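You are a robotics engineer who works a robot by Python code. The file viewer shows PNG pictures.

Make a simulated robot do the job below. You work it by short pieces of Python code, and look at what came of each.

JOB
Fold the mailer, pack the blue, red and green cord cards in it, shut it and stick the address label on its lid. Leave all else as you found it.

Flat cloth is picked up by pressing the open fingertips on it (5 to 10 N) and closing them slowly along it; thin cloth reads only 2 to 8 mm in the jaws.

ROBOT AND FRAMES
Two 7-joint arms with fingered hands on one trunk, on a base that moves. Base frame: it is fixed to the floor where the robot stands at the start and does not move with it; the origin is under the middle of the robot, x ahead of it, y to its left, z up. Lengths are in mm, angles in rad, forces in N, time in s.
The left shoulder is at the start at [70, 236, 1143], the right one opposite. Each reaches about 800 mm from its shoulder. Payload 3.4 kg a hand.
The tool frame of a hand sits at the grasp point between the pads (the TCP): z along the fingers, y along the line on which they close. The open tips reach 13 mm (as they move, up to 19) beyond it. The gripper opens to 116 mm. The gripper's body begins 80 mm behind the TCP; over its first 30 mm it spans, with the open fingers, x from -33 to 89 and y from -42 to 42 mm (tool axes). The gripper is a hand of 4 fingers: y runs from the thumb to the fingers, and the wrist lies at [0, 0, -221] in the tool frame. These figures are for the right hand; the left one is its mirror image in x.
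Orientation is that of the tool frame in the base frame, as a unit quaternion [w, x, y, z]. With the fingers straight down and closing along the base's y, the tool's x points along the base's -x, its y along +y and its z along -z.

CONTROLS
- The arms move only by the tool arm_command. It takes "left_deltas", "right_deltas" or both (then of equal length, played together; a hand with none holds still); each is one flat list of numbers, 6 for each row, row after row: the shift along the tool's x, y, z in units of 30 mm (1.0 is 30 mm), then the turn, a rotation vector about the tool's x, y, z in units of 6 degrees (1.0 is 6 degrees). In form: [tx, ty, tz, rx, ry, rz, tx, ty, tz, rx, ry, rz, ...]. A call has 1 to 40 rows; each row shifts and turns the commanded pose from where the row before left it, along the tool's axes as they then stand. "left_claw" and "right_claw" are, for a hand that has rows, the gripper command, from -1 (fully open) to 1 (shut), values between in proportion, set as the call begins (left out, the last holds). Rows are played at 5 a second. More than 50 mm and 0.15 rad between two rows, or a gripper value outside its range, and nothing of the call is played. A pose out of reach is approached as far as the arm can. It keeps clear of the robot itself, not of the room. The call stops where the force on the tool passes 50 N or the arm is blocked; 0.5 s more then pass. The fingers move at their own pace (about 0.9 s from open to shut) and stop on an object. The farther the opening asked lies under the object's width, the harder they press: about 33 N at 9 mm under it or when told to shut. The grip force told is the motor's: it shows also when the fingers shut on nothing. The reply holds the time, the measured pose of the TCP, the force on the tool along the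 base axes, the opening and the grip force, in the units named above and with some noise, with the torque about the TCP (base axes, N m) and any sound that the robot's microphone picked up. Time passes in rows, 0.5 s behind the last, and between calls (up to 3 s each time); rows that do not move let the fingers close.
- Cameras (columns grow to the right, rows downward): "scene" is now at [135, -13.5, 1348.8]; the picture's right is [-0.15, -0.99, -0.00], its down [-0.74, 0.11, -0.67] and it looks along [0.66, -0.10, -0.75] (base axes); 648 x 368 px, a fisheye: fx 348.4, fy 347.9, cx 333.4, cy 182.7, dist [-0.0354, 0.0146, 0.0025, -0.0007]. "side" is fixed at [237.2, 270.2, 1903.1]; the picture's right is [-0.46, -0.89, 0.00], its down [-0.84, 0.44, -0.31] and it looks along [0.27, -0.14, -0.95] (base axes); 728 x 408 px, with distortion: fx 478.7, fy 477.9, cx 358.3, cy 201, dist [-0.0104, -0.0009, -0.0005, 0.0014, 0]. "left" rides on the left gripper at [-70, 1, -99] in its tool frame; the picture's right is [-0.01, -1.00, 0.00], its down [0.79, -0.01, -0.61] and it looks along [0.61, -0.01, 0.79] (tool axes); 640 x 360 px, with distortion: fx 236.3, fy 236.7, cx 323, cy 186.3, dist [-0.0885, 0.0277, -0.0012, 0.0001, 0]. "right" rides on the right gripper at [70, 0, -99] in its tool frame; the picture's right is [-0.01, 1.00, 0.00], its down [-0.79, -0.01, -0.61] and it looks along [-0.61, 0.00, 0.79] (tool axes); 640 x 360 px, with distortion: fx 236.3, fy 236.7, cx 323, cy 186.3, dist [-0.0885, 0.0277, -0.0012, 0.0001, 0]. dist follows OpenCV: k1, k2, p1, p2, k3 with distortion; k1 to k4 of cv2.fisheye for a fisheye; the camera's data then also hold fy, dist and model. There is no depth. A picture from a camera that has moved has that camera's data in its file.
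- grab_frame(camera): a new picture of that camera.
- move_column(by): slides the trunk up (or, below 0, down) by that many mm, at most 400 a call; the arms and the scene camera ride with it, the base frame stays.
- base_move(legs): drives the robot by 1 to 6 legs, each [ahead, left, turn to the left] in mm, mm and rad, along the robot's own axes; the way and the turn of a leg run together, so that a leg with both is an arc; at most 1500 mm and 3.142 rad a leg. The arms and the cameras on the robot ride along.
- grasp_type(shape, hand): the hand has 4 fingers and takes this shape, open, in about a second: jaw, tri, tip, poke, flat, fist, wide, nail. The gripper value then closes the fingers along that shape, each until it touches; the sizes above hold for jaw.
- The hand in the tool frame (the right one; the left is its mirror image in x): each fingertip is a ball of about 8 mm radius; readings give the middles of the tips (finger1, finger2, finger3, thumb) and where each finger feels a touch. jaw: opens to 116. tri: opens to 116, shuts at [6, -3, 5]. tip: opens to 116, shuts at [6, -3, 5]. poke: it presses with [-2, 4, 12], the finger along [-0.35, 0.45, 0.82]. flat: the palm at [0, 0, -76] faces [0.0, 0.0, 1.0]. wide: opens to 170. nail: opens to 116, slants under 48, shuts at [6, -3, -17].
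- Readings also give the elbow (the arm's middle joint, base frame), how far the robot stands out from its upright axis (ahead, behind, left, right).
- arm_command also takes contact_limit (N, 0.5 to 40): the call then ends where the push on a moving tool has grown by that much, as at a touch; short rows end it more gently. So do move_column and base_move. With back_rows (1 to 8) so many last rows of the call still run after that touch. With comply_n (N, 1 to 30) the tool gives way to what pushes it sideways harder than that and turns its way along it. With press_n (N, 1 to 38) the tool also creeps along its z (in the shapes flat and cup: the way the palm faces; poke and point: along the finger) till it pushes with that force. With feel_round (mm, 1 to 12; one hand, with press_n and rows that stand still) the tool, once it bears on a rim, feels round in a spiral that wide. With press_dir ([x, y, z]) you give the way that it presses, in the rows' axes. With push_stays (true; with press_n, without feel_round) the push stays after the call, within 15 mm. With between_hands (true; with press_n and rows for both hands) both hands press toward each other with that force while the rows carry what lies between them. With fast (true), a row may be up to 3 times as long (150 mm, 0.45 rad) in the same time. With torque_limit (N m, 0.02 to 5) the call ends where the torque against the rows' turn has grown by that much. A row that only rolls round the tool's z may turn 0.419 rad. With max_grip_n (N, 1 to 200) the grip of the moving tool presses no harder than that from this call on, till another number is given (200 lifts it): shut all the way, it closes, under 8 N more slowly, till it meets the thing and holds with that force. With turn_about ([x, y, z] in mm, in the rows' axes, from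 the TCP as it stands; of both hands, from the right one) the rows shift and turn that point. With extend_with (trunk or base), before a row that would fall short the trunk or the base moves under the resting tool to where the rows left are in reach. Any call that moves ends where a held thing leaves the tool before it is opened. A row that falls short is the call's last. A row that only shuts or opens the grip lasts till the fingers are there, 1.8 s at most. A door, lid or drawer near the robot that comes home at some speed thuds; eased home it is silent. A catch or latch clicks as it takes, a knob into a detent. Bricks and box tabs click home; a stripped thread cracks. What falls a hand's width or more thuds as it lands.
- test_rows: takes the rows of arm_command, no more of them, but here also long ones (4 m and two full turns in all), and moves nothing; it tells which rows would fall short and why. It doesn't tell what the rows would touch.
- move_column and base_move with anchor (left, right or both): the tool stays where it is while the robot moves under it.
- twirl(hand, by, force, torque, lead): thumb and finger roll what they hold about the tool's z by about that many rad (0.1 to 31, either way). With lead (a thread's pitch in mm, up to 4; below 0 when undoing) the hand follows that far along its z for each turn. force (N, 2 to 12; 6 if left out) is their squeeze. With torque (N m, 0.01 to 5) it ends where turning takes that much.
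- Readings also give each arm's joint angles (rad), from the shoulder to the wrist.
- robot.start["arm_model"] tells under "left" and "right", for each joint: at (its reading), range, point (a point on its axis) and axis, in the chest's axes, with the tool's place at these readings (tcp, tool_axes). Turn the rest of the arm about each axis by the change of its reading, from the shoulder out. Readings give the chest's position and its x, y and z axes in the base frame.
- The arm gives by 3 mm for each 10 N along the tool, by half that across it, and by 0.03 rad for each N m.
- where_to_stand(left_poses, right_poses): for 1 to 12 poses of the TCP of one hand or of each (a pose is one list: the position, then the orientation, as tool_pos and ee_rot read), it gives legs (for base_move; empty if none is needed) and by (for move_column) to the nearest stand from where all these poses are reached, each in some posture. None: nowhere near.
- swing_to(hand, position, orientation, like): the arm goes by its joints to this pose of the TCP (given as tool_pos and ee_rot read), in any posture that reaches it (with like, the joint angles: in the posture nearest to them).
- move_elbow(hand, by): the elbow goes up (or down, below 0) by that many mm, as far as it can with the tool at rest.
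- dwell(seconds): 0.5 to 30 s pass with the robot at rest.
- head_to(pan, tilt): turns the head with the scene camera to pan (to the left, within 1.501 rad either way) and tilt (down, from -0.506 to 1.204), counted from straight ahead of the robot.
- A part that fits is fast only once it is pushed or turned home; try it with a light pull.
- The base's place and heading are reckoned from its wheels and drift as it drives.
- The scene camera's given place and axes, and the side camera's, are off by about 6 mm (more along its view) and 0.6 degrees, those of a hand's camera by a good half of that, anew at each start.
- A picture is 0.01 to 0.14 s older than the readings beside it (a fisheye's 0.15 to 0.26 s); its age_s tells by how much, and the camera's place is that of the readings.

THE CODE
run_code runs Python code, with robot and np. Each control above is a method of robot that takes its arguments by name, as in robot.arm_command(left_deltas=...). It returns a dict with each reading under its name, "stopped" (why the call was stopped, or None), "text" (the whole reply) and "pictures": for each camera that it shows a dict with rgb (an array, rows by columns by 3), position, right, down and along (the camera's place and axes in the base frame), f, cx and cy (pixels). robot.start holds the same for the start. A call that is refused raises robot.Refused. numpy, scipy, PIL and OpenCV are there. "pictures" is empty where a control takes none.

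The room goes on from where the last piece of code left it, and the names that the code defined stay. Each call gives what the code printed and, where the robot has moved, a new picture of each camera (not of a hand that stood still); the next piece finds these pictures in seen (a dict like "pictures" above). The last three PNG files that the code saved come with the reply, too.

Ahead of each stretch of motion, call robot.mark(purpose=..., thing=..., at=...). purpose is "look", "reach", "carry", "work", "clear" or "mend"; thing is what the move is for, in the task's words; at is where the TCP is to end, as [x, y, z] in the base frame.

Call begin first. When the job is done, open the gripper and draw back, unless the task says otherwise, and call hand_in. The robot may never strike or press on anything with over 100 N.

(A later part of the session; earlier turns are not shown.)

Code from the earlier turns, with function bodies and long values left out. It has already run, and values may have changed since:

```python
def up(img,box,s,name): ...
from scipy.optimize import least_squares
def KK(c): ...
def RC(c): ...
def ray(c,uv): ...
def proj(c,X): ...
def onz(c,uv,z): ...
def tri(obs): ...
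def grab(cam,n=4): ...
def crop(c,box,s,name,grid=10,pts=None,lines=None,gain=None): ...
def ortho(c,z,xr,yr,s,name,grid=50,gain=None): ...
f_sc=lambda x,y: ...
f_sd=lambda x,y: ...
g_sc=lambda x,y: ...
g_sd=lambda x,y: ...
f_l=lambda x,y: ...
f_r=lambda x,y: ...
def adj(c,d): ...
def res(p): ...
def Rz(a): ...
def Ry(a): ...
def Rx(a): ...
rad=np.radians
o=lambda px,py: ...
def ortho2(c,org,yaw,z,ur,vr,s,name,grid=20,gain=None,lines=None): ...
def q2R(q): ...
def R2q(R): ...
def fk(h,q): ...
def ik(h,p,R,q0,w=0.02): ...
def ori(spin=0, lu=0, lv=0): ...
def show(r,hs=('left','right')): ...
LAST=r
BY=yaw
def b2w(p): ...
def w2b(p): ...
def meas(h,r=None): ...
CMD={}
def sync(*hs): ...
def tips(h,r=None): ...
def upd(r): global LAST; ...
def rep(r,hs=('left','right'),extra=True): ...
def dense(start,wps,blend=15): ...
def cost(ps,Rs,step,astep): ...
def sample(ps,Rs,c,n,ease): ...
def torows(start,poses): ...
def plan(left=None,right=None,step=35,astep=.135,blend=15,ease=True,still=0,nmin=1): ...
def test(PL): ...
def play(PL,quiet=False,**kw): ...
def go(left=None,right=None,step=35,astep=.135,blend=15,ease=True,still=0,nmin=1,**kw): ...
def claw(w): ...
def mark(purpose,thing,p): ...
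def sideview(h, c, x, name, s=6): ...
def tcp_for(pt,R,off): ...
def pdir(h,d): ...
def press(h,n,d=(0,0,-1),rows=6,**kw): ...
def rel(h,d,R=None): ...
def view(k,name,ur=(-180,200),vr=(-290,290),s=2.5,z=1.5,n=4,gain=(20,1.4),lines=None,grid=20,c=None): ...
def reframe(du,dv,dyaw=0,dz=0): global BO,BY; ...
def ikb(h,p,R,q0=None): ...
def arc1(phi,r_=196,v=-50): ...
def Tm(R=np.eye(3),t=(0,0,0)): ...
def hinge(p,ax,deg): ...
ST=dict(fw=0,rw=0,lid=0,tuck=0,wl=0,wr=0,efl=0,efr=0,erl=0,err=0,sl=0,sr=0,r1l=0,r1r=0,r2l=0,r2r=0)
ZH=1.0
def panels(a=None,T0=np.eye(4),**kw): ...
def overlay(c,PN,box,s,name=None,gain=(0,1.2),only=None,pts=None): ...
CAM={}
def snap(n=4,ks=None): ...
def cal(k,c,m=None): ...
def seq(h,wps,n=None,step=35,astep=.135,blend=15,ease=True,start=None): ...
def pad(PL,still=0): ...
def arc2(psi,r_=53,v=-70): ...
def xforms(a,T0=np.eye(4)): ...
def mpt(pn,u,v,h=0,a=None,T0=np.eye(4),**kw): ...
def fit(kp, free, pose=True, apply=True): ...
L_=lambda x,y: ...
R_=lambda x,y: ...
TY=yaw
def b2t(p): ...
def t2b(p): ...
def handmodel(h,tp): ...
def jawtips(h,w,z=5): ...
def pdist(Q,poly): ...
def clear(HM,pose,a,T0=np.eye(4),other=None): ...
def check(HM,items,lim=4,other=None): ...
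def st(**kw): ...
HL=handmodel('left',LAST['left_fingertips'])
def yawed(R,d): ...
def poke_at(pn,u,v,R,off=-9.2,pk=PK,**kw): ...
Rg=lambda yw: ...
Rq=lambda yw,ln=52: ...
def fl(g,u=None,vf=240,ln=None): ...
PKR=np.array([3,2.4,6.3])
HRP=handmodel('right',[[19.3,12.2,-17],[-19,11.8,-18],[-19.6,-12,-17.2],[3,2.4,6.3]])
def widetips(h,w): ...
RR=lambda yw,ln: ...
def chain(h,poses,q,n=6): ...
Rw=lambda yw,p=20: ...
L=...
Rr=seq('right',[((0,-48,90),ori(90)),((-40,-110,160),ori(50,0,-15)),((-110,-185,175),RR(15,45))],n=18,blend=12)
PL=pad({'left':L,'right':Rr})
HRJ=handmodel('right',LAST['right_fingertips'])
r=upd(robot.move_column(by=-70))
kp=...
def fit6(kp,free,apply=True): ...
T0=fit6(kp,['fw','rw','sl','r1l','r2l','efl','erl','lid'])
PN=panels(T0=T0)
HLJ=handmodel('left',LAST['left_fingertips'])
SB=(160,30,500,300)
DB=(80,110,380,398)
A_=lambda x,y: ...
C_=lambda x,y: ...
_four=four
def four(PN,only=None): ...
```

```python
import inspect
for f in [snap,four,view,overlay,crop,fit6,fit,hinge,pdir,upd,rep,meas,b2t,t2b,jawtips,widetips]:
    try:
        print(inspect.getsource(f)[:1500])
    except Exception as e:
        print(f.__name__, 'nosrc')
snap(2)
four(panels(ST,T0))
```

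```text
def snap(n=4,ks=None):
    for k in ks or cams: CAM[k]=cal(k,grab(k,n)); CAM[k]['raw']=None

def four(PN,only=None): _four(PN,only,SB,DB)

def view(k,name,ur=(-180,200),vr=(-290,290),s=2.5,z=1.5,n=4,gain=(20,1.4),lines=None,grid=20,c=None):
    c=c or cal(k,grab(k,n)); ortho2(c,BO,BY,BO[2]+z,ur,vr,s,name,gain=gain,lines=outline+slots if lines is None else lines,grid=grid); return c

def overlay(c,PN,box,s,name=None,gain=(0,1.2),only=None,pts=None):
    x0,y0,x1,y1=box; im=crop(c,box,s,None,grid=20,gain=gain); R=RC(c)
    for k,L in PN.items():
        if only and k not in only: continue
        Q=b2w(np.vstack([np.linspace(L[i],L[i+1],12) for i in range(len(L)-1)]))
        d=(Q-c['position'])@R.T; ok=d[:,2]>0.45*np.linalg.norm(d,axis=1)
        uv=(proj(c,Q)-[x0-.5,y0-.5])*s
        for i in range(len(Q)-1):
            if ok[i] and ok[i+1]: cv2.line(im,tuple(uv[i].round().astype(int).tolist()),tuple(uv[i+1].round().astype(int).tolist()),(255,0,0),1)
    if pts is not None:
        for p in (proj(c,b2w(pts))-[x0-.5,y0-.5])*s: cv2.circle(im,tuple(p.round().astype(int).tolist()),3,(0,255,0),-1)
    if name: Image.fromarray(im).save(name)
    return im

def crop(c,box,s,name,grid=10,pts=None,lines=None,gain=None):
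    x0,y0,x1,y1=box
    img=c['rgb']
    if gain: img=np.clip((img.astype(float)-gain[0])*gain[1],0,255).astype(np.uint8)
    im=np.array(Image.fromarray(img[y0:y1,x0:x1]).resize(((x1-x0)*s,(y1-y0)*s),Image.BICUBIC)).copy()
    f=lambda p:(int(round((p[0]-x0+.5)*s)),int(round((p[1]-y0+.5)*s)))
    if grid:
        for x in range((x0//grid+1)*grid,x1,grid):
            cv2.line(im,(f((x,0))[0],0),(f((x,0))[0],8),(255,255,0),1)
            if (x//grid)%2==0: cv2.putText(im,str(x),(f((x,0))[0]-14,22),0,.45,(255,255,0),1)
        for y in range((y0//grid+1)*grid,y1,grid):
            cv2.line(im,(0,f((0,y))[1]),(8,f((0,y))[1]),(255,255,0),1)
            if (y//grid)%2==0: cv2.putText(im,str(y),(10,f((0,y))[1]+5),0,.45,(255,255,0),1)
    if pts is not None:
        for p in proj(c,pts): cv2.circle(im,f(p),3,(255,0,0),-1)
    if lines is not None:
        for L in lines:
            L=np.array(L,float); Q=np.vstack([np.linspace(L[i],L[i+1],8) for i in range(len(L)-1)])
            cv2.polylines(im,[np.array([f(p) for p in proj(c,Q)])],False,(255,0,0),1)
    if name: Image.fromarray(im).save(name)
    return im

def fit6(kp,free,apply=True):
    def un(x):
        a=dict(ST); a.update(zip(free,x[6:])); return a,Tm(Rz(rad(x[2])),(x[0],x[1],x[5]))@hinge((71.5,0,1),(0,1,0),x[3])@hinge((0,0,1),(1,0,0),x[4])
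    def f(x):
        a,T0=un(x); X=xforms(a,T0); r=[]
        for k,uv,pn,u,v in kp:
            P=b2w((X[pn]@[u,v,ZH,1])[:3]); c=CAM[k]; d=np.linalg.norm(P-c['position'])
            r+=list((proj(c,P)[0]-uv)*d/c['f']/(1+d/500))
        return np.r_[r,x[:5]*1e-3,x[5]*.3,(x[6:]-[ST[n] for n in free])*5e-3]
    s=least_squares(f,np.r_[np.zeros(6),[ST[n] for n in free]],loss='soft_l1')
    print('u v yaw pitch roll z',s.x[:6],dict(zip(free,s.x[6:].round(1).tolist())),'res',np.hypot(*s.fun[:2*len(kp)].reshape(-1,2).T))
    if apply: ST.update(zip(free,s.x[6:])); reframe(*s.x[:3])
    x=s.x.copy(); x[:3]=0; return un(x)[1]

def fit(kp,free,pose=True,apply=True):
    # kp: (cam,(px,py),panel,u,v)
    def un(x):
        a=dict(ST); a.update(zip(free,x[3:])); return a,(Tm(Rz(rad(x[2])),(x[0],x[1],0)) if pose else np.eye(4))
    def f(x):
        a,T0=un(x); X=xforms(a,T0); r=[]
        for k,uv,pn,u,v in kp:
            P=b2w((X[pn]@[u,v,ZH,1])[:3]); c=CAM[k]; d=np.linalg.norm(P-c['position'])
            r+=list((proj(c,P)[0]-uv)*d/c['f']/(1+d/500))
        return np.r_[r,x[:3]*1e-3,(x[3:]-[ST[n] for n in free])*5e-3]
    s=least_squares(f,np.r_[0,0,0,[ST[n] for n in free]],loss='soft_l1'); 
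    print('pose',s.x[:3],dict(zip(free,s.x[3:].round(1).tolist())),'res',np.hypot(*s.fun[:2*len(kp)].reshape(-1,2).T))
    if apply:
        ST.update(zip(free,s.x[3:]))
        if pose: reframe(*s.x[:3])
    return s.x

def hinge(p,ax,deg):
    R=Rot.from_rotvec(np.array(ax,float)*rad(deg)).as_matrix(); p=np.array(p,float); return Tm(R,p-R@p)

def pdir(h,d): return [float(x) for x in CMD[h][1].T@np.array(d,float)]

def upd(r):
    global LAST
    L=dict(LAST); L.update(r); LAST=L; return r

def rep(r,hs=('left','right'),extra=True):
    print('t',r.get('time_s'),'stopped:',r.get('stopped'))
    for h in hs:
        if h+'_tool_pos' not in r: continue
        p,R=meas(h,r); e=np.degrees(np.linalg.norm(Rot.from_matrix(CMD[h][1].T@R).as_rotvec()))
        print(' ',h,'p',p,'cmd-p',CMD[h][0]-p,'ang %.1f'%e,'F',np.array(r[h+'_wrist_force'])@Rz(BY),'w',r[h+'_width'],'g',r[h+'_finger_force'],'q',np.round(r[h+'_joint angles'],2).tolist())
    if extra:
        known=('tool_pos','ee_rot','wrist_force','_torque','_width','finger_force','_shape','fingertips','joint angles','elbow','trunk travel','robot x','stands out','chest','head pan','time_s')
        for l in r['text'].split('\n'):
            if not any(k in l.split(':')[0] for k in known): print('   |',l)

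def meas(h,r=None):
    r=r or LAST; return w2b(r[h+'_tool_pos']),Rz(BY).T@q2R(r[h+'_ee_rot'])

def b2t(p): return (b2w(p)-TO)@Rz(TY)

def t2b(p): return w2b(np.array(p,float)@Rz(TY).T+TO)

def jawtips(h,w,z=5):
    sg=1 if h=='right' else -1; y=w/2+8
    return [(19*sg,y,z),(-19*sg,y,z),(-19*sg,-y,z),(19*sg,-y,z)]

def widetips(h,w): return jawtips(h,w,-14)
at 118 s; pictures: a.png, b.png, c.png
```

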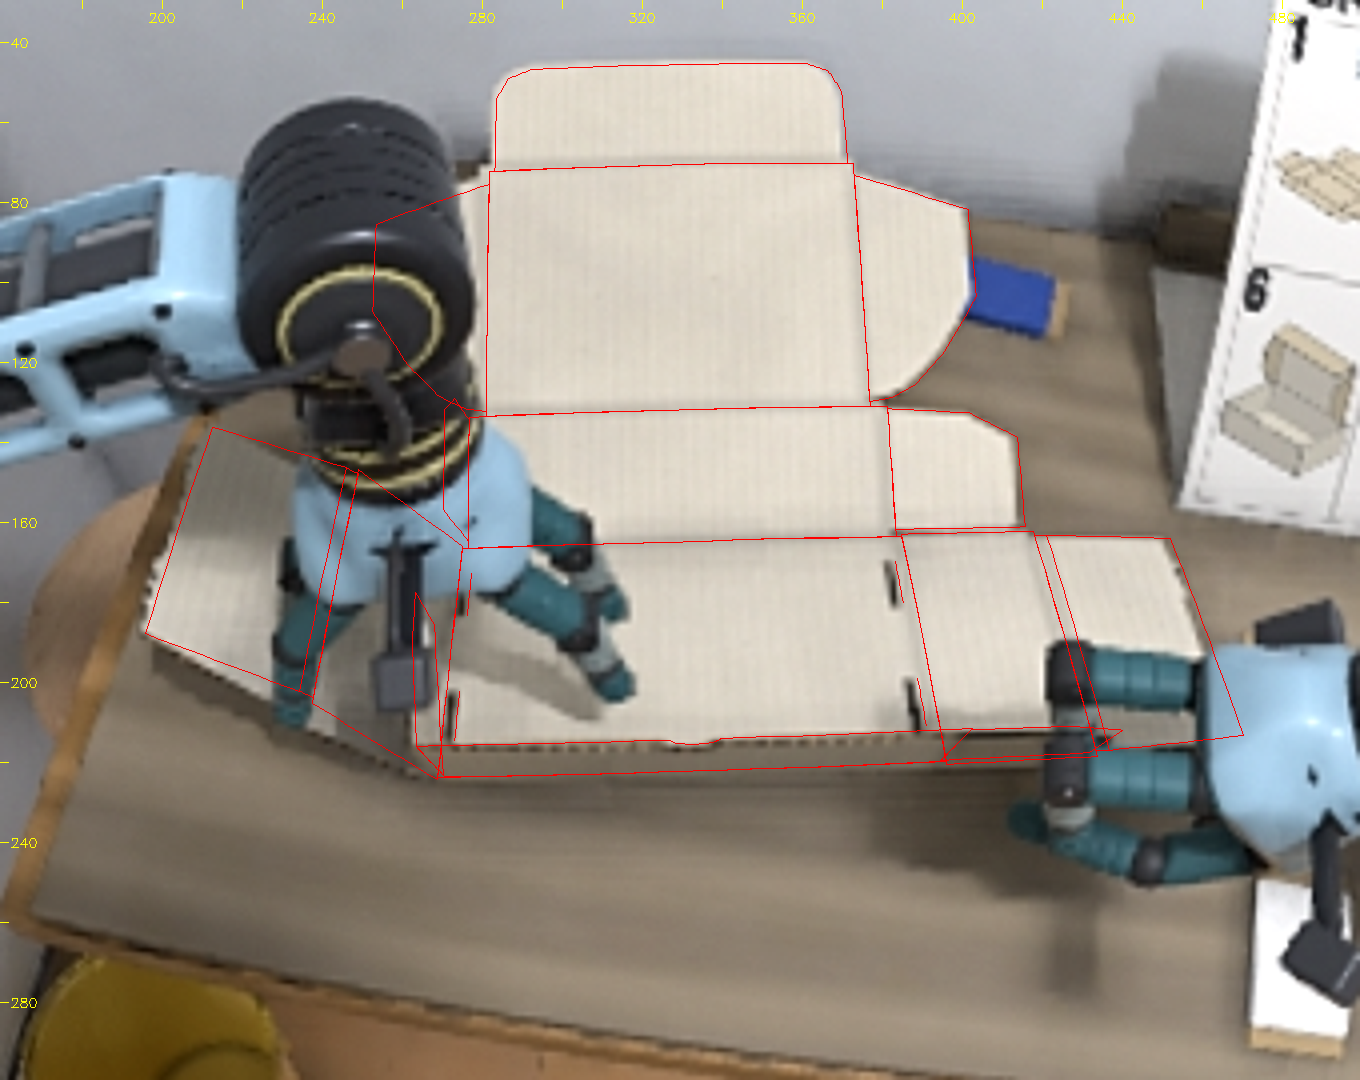

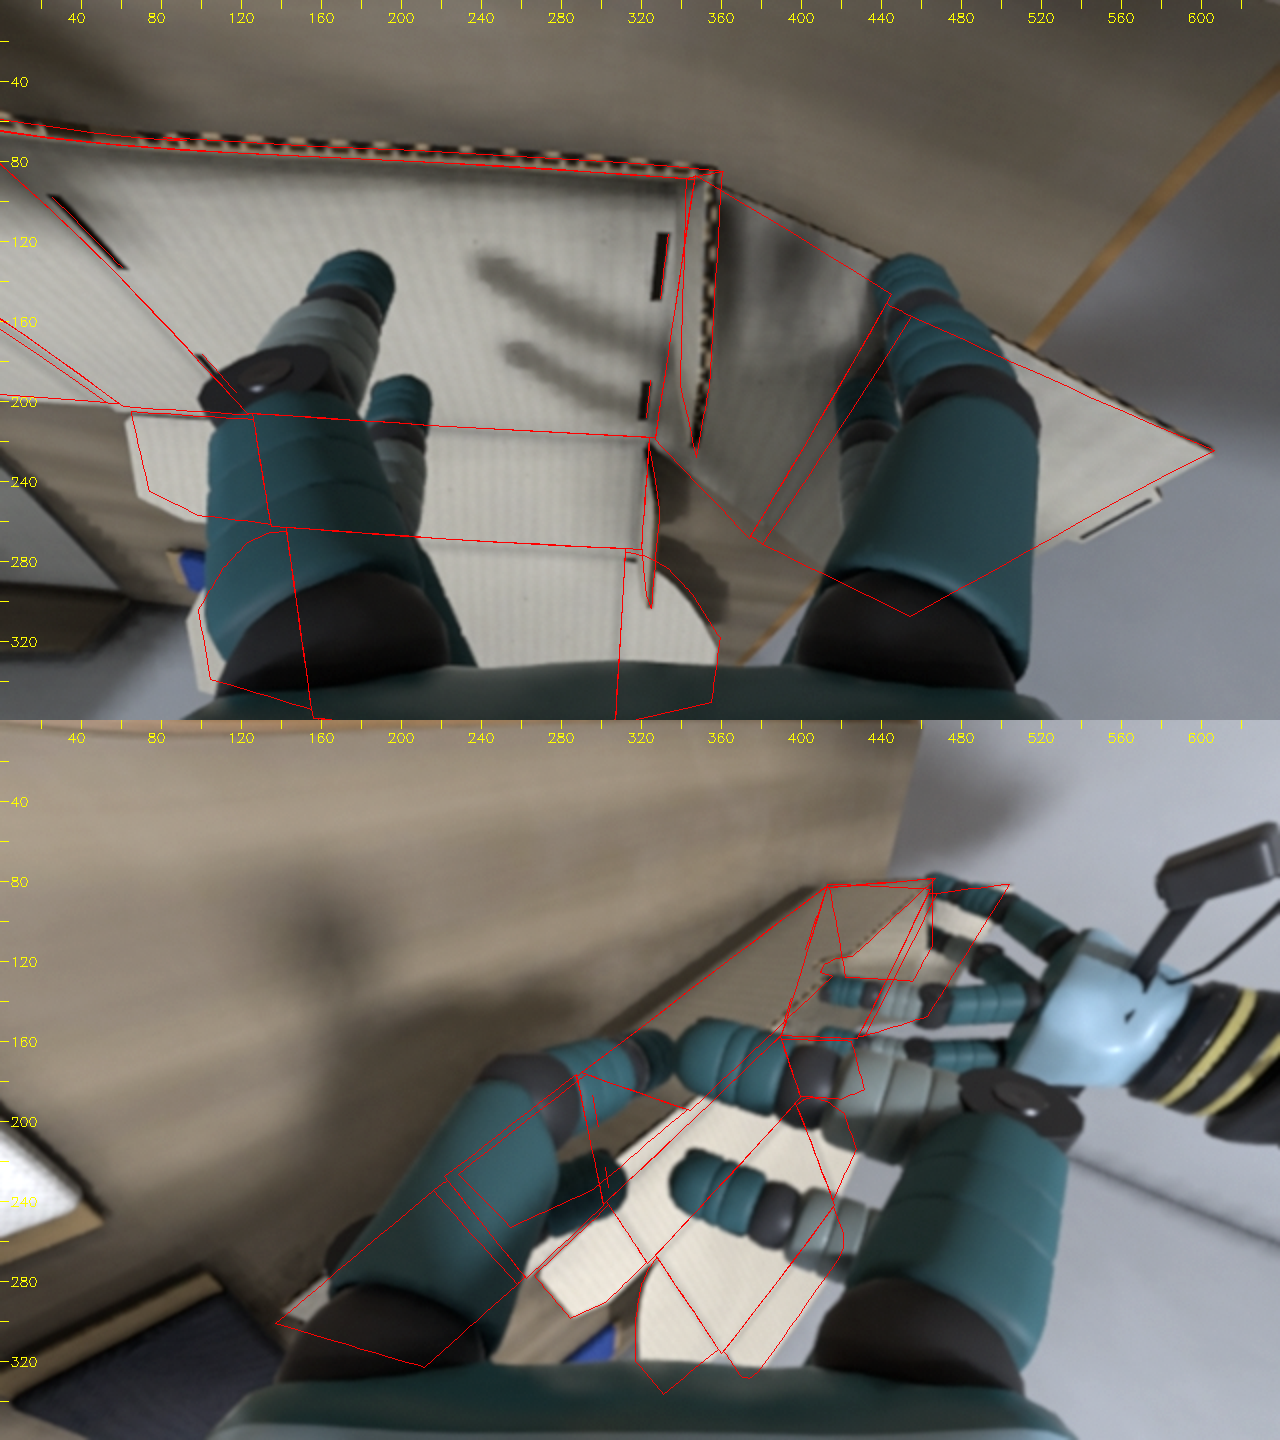

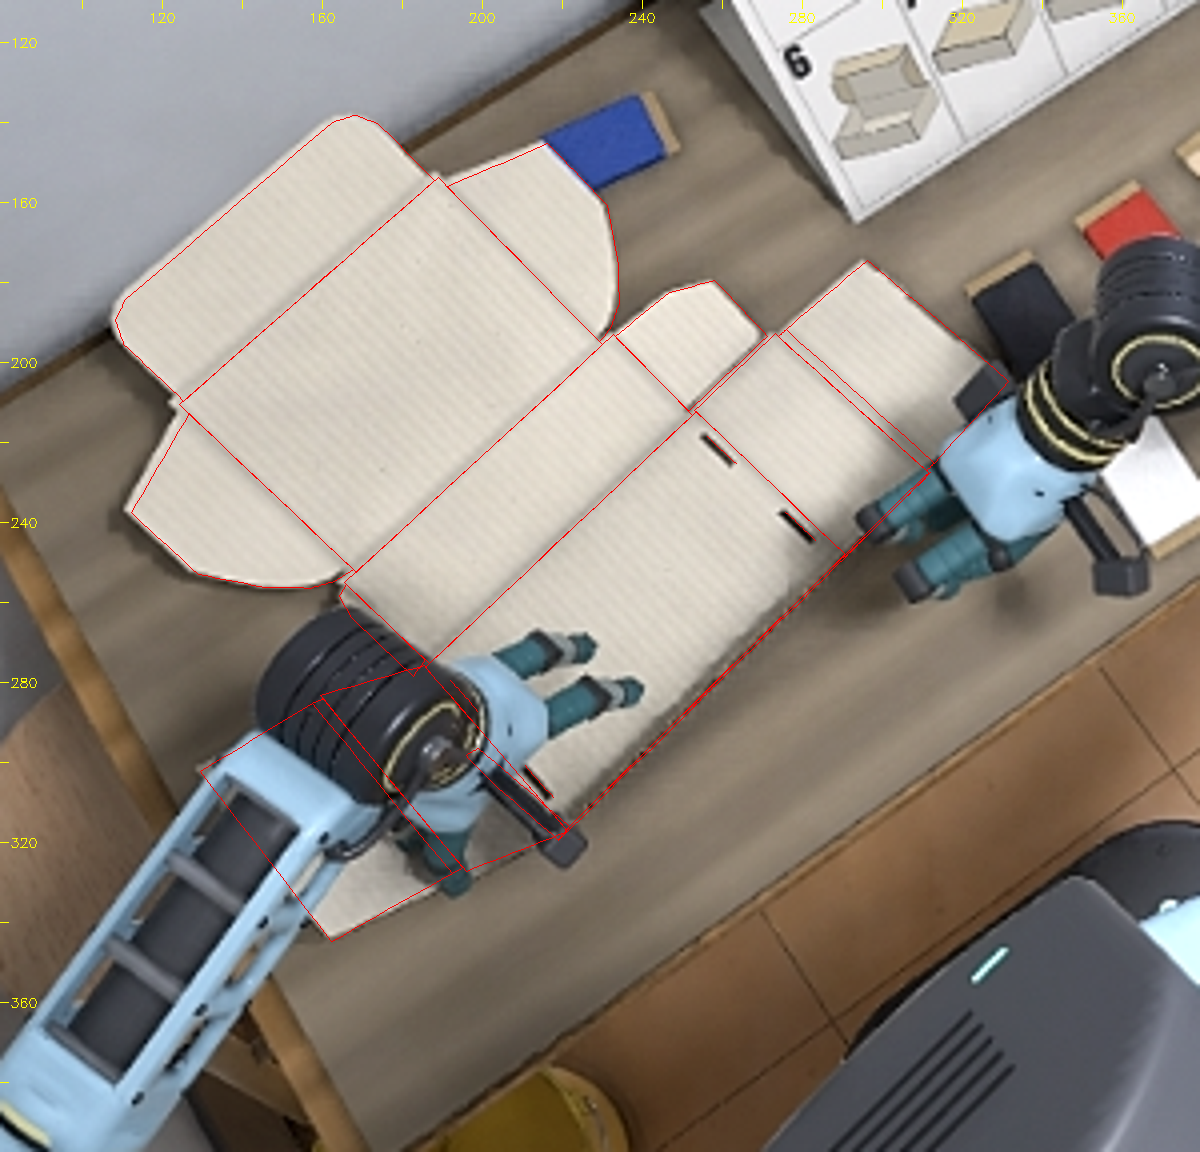

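```python
ST.update(sl=43,r1l=0,r2l=0,lid=1)
print(tips('left'),tips('right'),PKR, CMD['left'][1], CMD['right'][1])
def chk(HM,poses,a=None,T=np.eye(4),lim=8,other=None):
    best={}
    for i,p in enumerate(poses):
        for k,d in clear(HM,p,a or ST,T,other=other).items():
            if d<best.get(k,(1e9,))[0]: best[k]=(d,i)
    print('  '+'; '.join('%s-%s %.0f@%s'%(*k,d,l) for k,(d,l) in sorted(best.items(),key=lambda x:x[1][0]) if d<lim))
R=RR(0,42)
pin=lambda z:(tcp_for((-5,-150,z),R,PKR),R)
wr=[rel('right',(20,-15,22)),pin(125),pin(32)]
S=seq('right',wr); chk(HRP,S,T=T0,lim=15)
HL80=handmodel('left',jawtips('left',80)); HL116=handmodel('left',jawtips('left',116))
wl=[((-35,90,108),ori(178)),((-32,32,100),ori(178)),((-32,32,18),ori(178))]
S=seq('left',wl); chk(HL80,S,lim=15,other=(HRP,pin(11)))
q=chain('left',[('a',wl[0]),('b',wl[1]),('c',wl[2]),('d',(t2b((-91,55,18)),ori(180-10.4)))],np.array(LAST['left_joint angles']))
q=chain('right',[('a',wr[0]),('b',wr[1]),('c',pin(11))],np.array(LAST['right_joint angles']))
```

```text
[[-52.3  28.4  76.2]
 [-13.7  30.2  78.1]
 [-22.3 163.1  77.2]
 [-60.  159.6  77.5]] [[-146.8 -132.   126.9]
 [-109.3 -139.4  127.6]
 [-113.7 -157.2  109.3]
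 [-127.  -125.9   99.3]] [3.  2.4 6.3] [[ 1.   0.1 -0. ]
 [ 0.1 -1.  -0. ]
 [-0.   0.  -1. ]] [[-1.   0.1  0.1]
 [ 0.2  0.7  0.7]
 [-0.   0.7 -0.7]]
  f2p-r2r 4@7; f3t-sr 5@7; f2m-r2r 6@7; f3m-sr 9@7; f3m-r1r 12@7; f2m-r1r 13@7; f3m-r2r 14@7; f2t-r2r 14@7; f2t-r1r 14@7
  f0t-base 3@5; f1t-base 3@5; f2t-base 3@5; f3t-base 3@5; f0t-table 5@5; f1t-table 5@5; f2t-table 5@5; f3t-table 5@5; f3p-efl 11@5; f3m-efl 12@5; f3t-efl 12@1; f0t-fw 13@5
a [1.17, 0.8, -1.3, 2.06, -1.83, 1.67, 2.93] err 0.0 0.0 elbow [-116.   382.9  305.1] margin 0.07
b [1.13, 0.58, -1.28, 1.91, -1.9, 1.72, 2.98] err 0.1 0.0 elbow [-97.5 327.4 284.5] margin 0.02
c [0.81, 0.51, -1.16, 1.81, -2.2, 1.7, 2.84] err 0.0 0.0 elbow [-133.7  318.5  216.5] margin 0.16
d [0.64, 0.77, -1.11, 2.16, -2.23, 1.7, 2.77] err 0.0 0.0 elbow [-173.3  388.1  216.9] margin 0.23
a [0.89, 1.23, -1.18, 2.19, -1.33, 0.89, 2.28] err 0.0 0.0 elbow [-380.3 -481.6  316.4] margin 0.33
b [1.09, 0.82, -1.2, 1.6, -1.23, 1.24, 1.99] err 0.0 0.0 elbow [-278.6 -432.5  295.7] margin 0.76
c [0.94, 0.72, -1.27, 1.39, -1.27, 1.11, 1.77] err 0.0 0.0 elbow [-277.2 -410.6  255.7] margin 0.9
at 118 s; pictures: none, as the robot has not moved
```

```python
mark('work','mailer: hold the blank down',pin(14)[0])
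r=go(right=[rel('right',(20,-15,22)),pin(122),pin(14)],step=36)
mark('reach','mailer base',(-30,32,18))
r=go(left=[((-35,90,106),ori(176)),((-30,32,98),ori(176)),((-30,32,18),ori(178))],left_claw=claw(80),step=32)
print(tips('left'))
snap(2); four(panels())
```

```text
t 119.9 stopped: None
  right p [  -1.9 -157.7   17.5] cmd-p [-0.1  1.7 -0.4] ang 0.3 F [ 0.8 -0.1 -0.7] w 0.0 g 0.1 q [0.91, 0.73, -1.22, 1.42, -1.31, 1.13, 1.8]
   | right joints allow a turn about the tool's z of: [1.222, -4.712]
t 121.7 stopped: None
  left p [-32.3  32.5  16.8] cmd-p [ 2.3 -0.5  1.2] ang 0.4 F [ 0.2  0.2 -0.7] w 79.8 g 0.0 q [1.05, 0.58, -1.43, 1.83, -2.03, 1.54, 2.95]
   | left joints allow a turn about the tool's z of: [5.934, -0.524]
[[-53.5 -14.8  11.5]
 [-14.7 -16.1  11.4]
 [-11.6  80.1  12.1]
 [-49.3  81.5  12.7]]
at 122 s; pictures: scene, right, left, side, a.png, b.png, c.png
```

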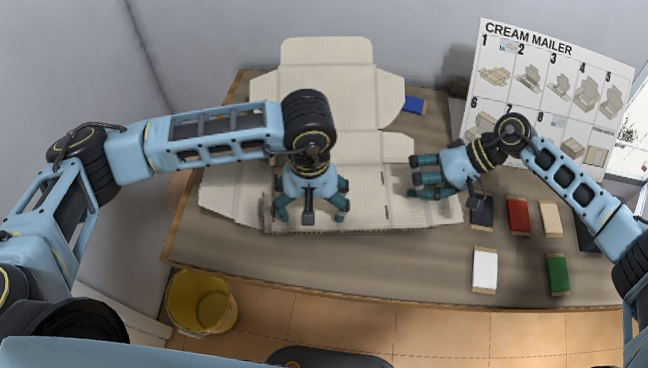

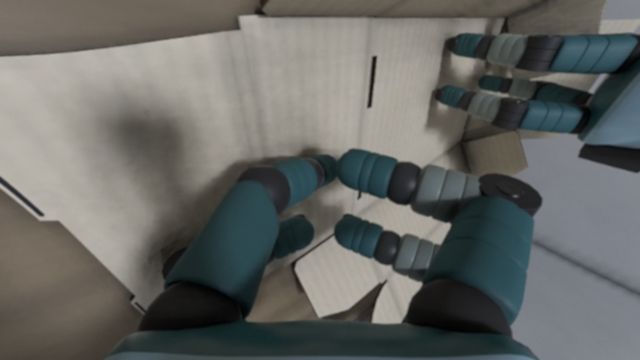

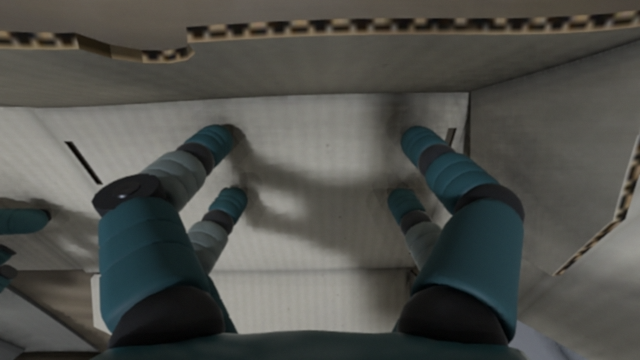

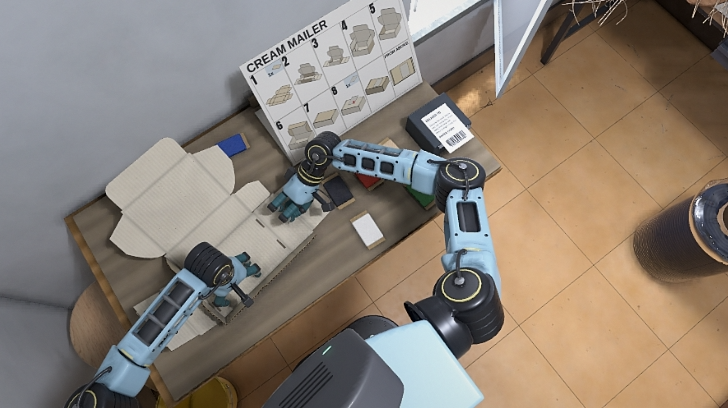

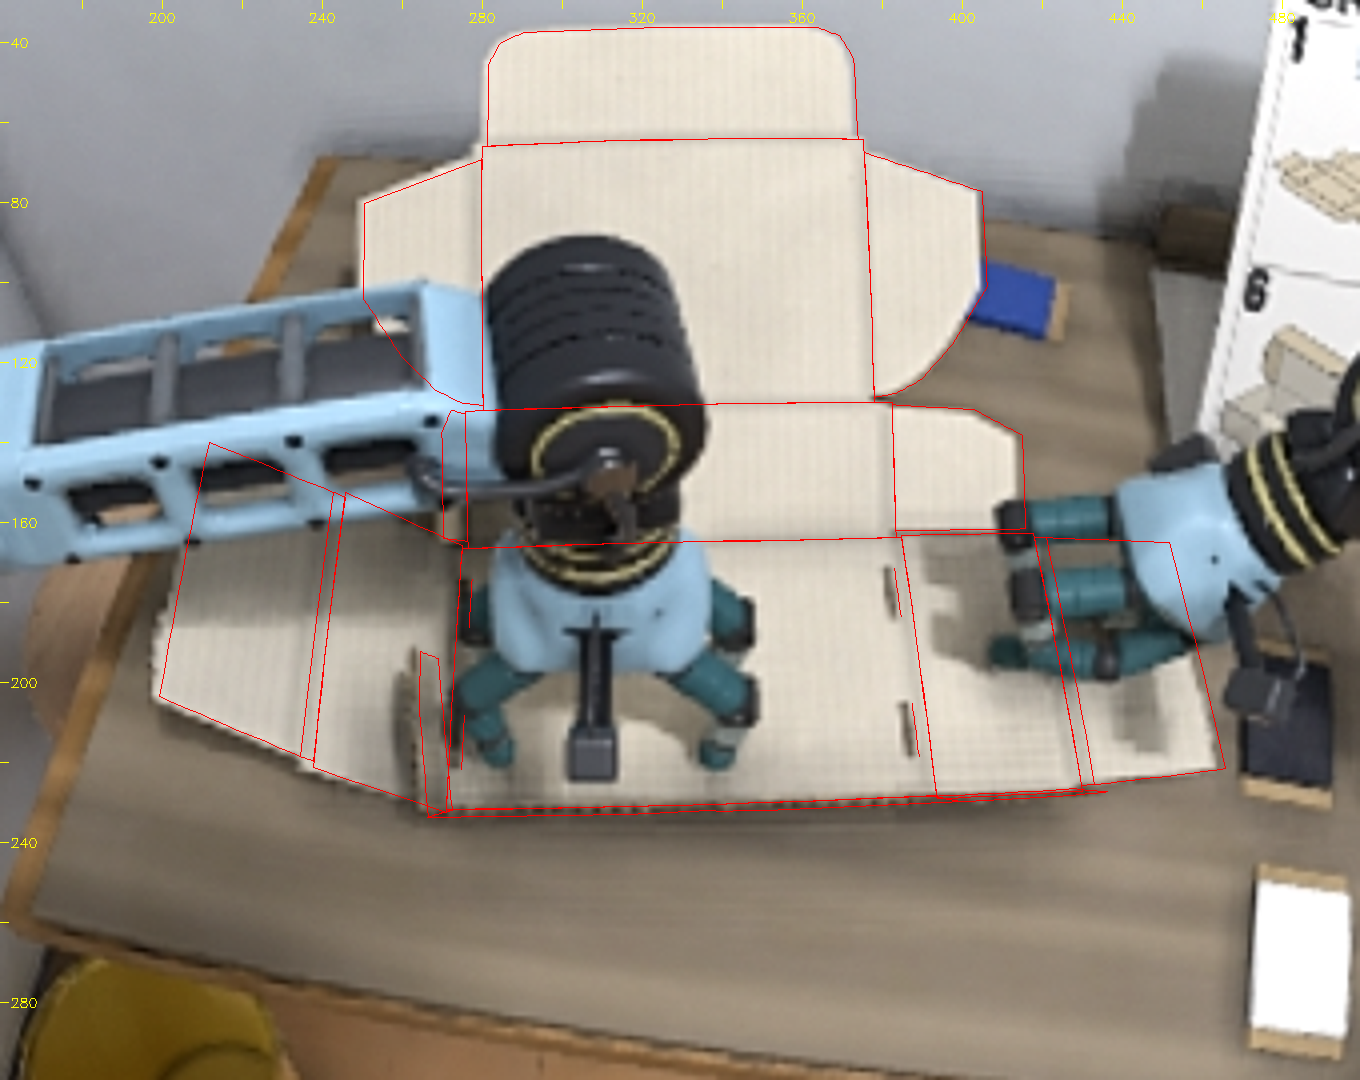

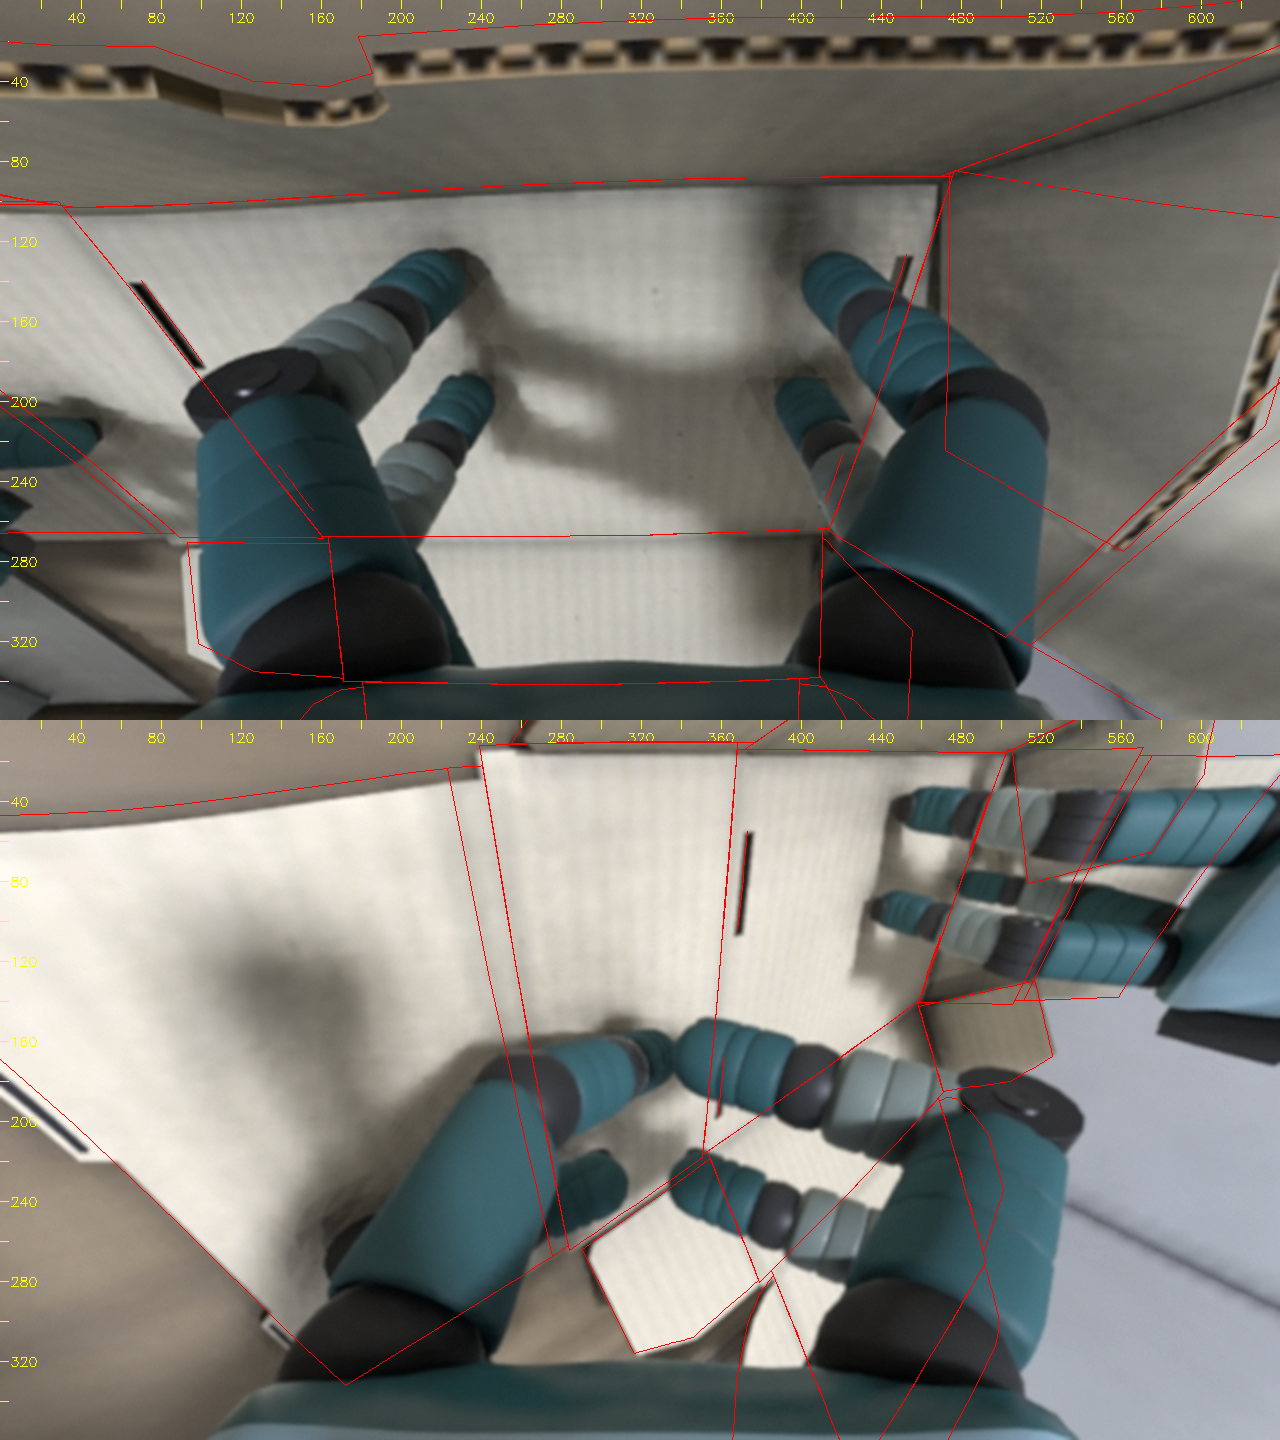

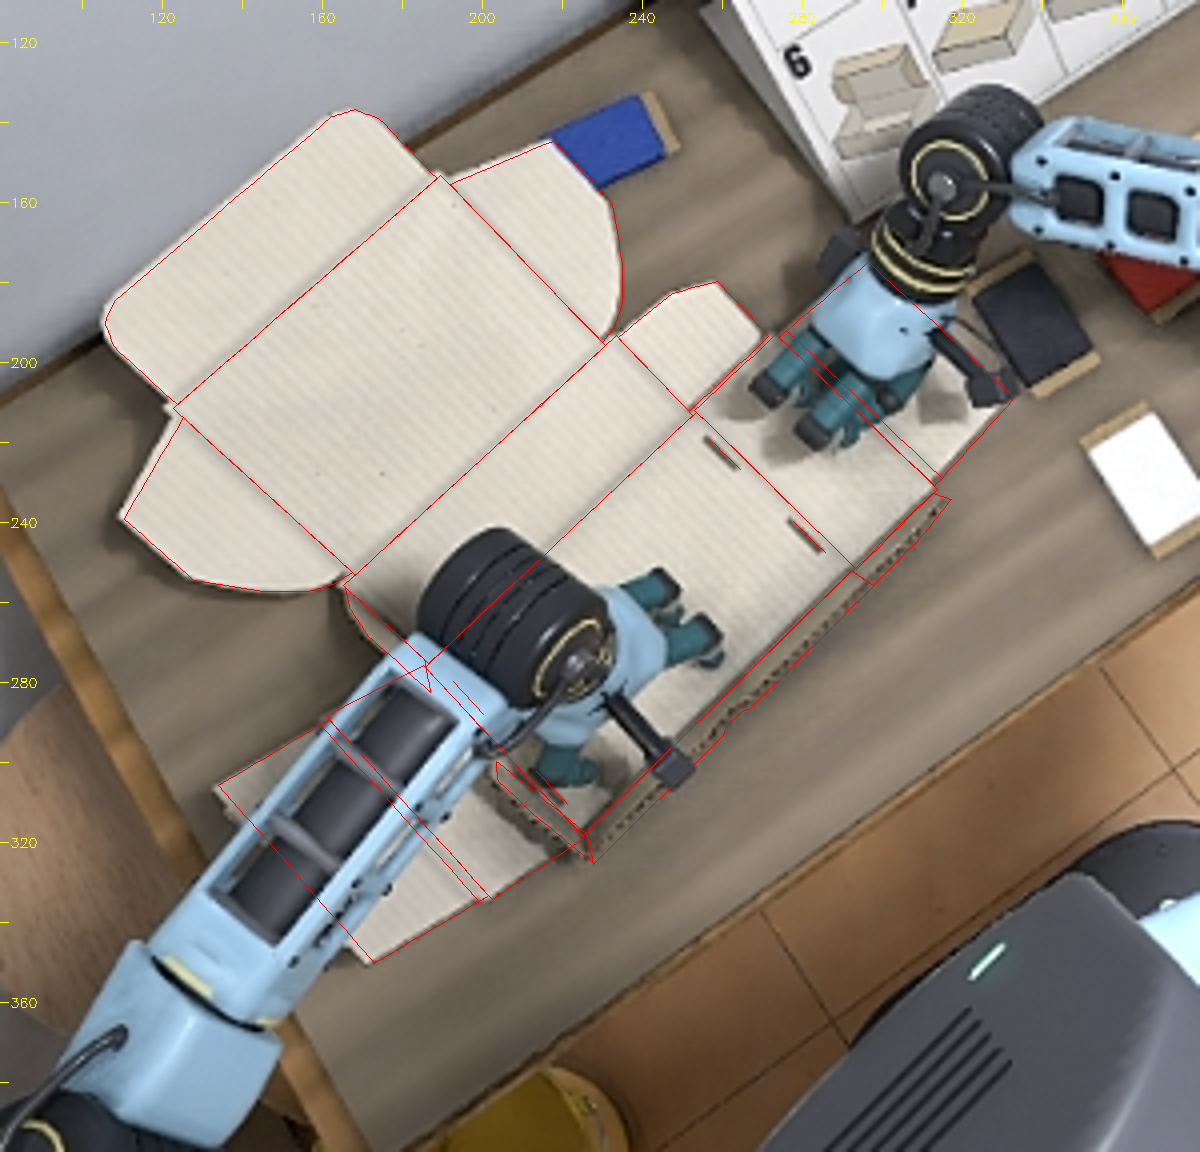

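```python
o=t2b((-45,15,0)); dy=np.degrees(TY-BY); print(o,dy)
p_touch=b2w((-46,37,18)); R_touch=Rz(BY)@ori(179)
p_up=b2w(pin(100)[0]+[-10,0,0]); R_up=Rz(BY)@RR(0,43)
reframe(o[0],o[1],dy)
W=lambda p,R:(w2b(p),Rz(BY).T@R)
Rf=RR(15,45)
pre=poke_at('efr',-118,-158,Rf,off=-32,pk=PKR); print(pre[0],CMD['right'][0],CMD['left'][0])
sl_=seq('left',[W(p_touch,R_touch)],n=3,ease=False)
sl_+=seq('left',[((-46.4,42,18),ori(180))],n=7,start=sl_[-1])
sr_=seq('right',[W(p_up,R_up),(pre[0]+[20,0,75],Rf),(pre[0]+[-3,0,45],Rf)],n=10)
PL={'left':sl_,'right':sr_}
print(np.array([p for p,_ in sr_]))
mark('carry','mailer blank: draw it clear of the cards and sheet',(-46.4,42,18))
r=play(PL)
snap(2); four(panels())
```

```text
[-54.8  47.3   0. ] -10.36559457232836
[-119.8 -164.7   30.7] [  88.6 -190.5   17.1] [ 27.2 -10.6  18. ]
[[  86.8 -190.8   32.3]
 [  83.5 -191.4   61.1]
 [  76.1 -191.5   94.1]
 [  45.  -187.1  103.5]
 [  11.4 -181.9  104.1]
 [ -22.3 -176.7  104.6]
 [ -56.  -171.5  105.1]
 [ -89.7 -166.5  103.6]
 [-113.1 -164.8   87.7]
 [-122.8 -164.7   75.7]]
t 123.8 stopped: None
  left p [-34.5  30.7  15.3] cmd-p [-11.9  11.3   2.7] ang 2.1 F [ 0.1 -0.3  0.2] w 80.3 g 0.1 q [1.0, 0.8, -1.46, 2.12, -2.07, 1.52, 2.92]
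  right p [ -82.3 -168.8  102.4] cmd-p [-40.5   4.1 -26.7] ang 2.5 F [-0.6  1.   0.7] w 0.0 g 0.1 q [0.73, 1.32, -1.26, 2.51, -1.91, 0.67, 2.88]
   | right hand out of reach, approached as far as the arm can: row 8 (row 8: joint 4 at its end (1 is at the shoulder); short by 8.0 mm and 0.017 rad)
   | left joints allow a turn about the tool's z of: [6.109, -0.524]
   | right joints allow a turn about the tool's z of: [0.175, -5.934]
at 124 s; pictures: scene, right, left, side, a.png, b.png, c.png
```

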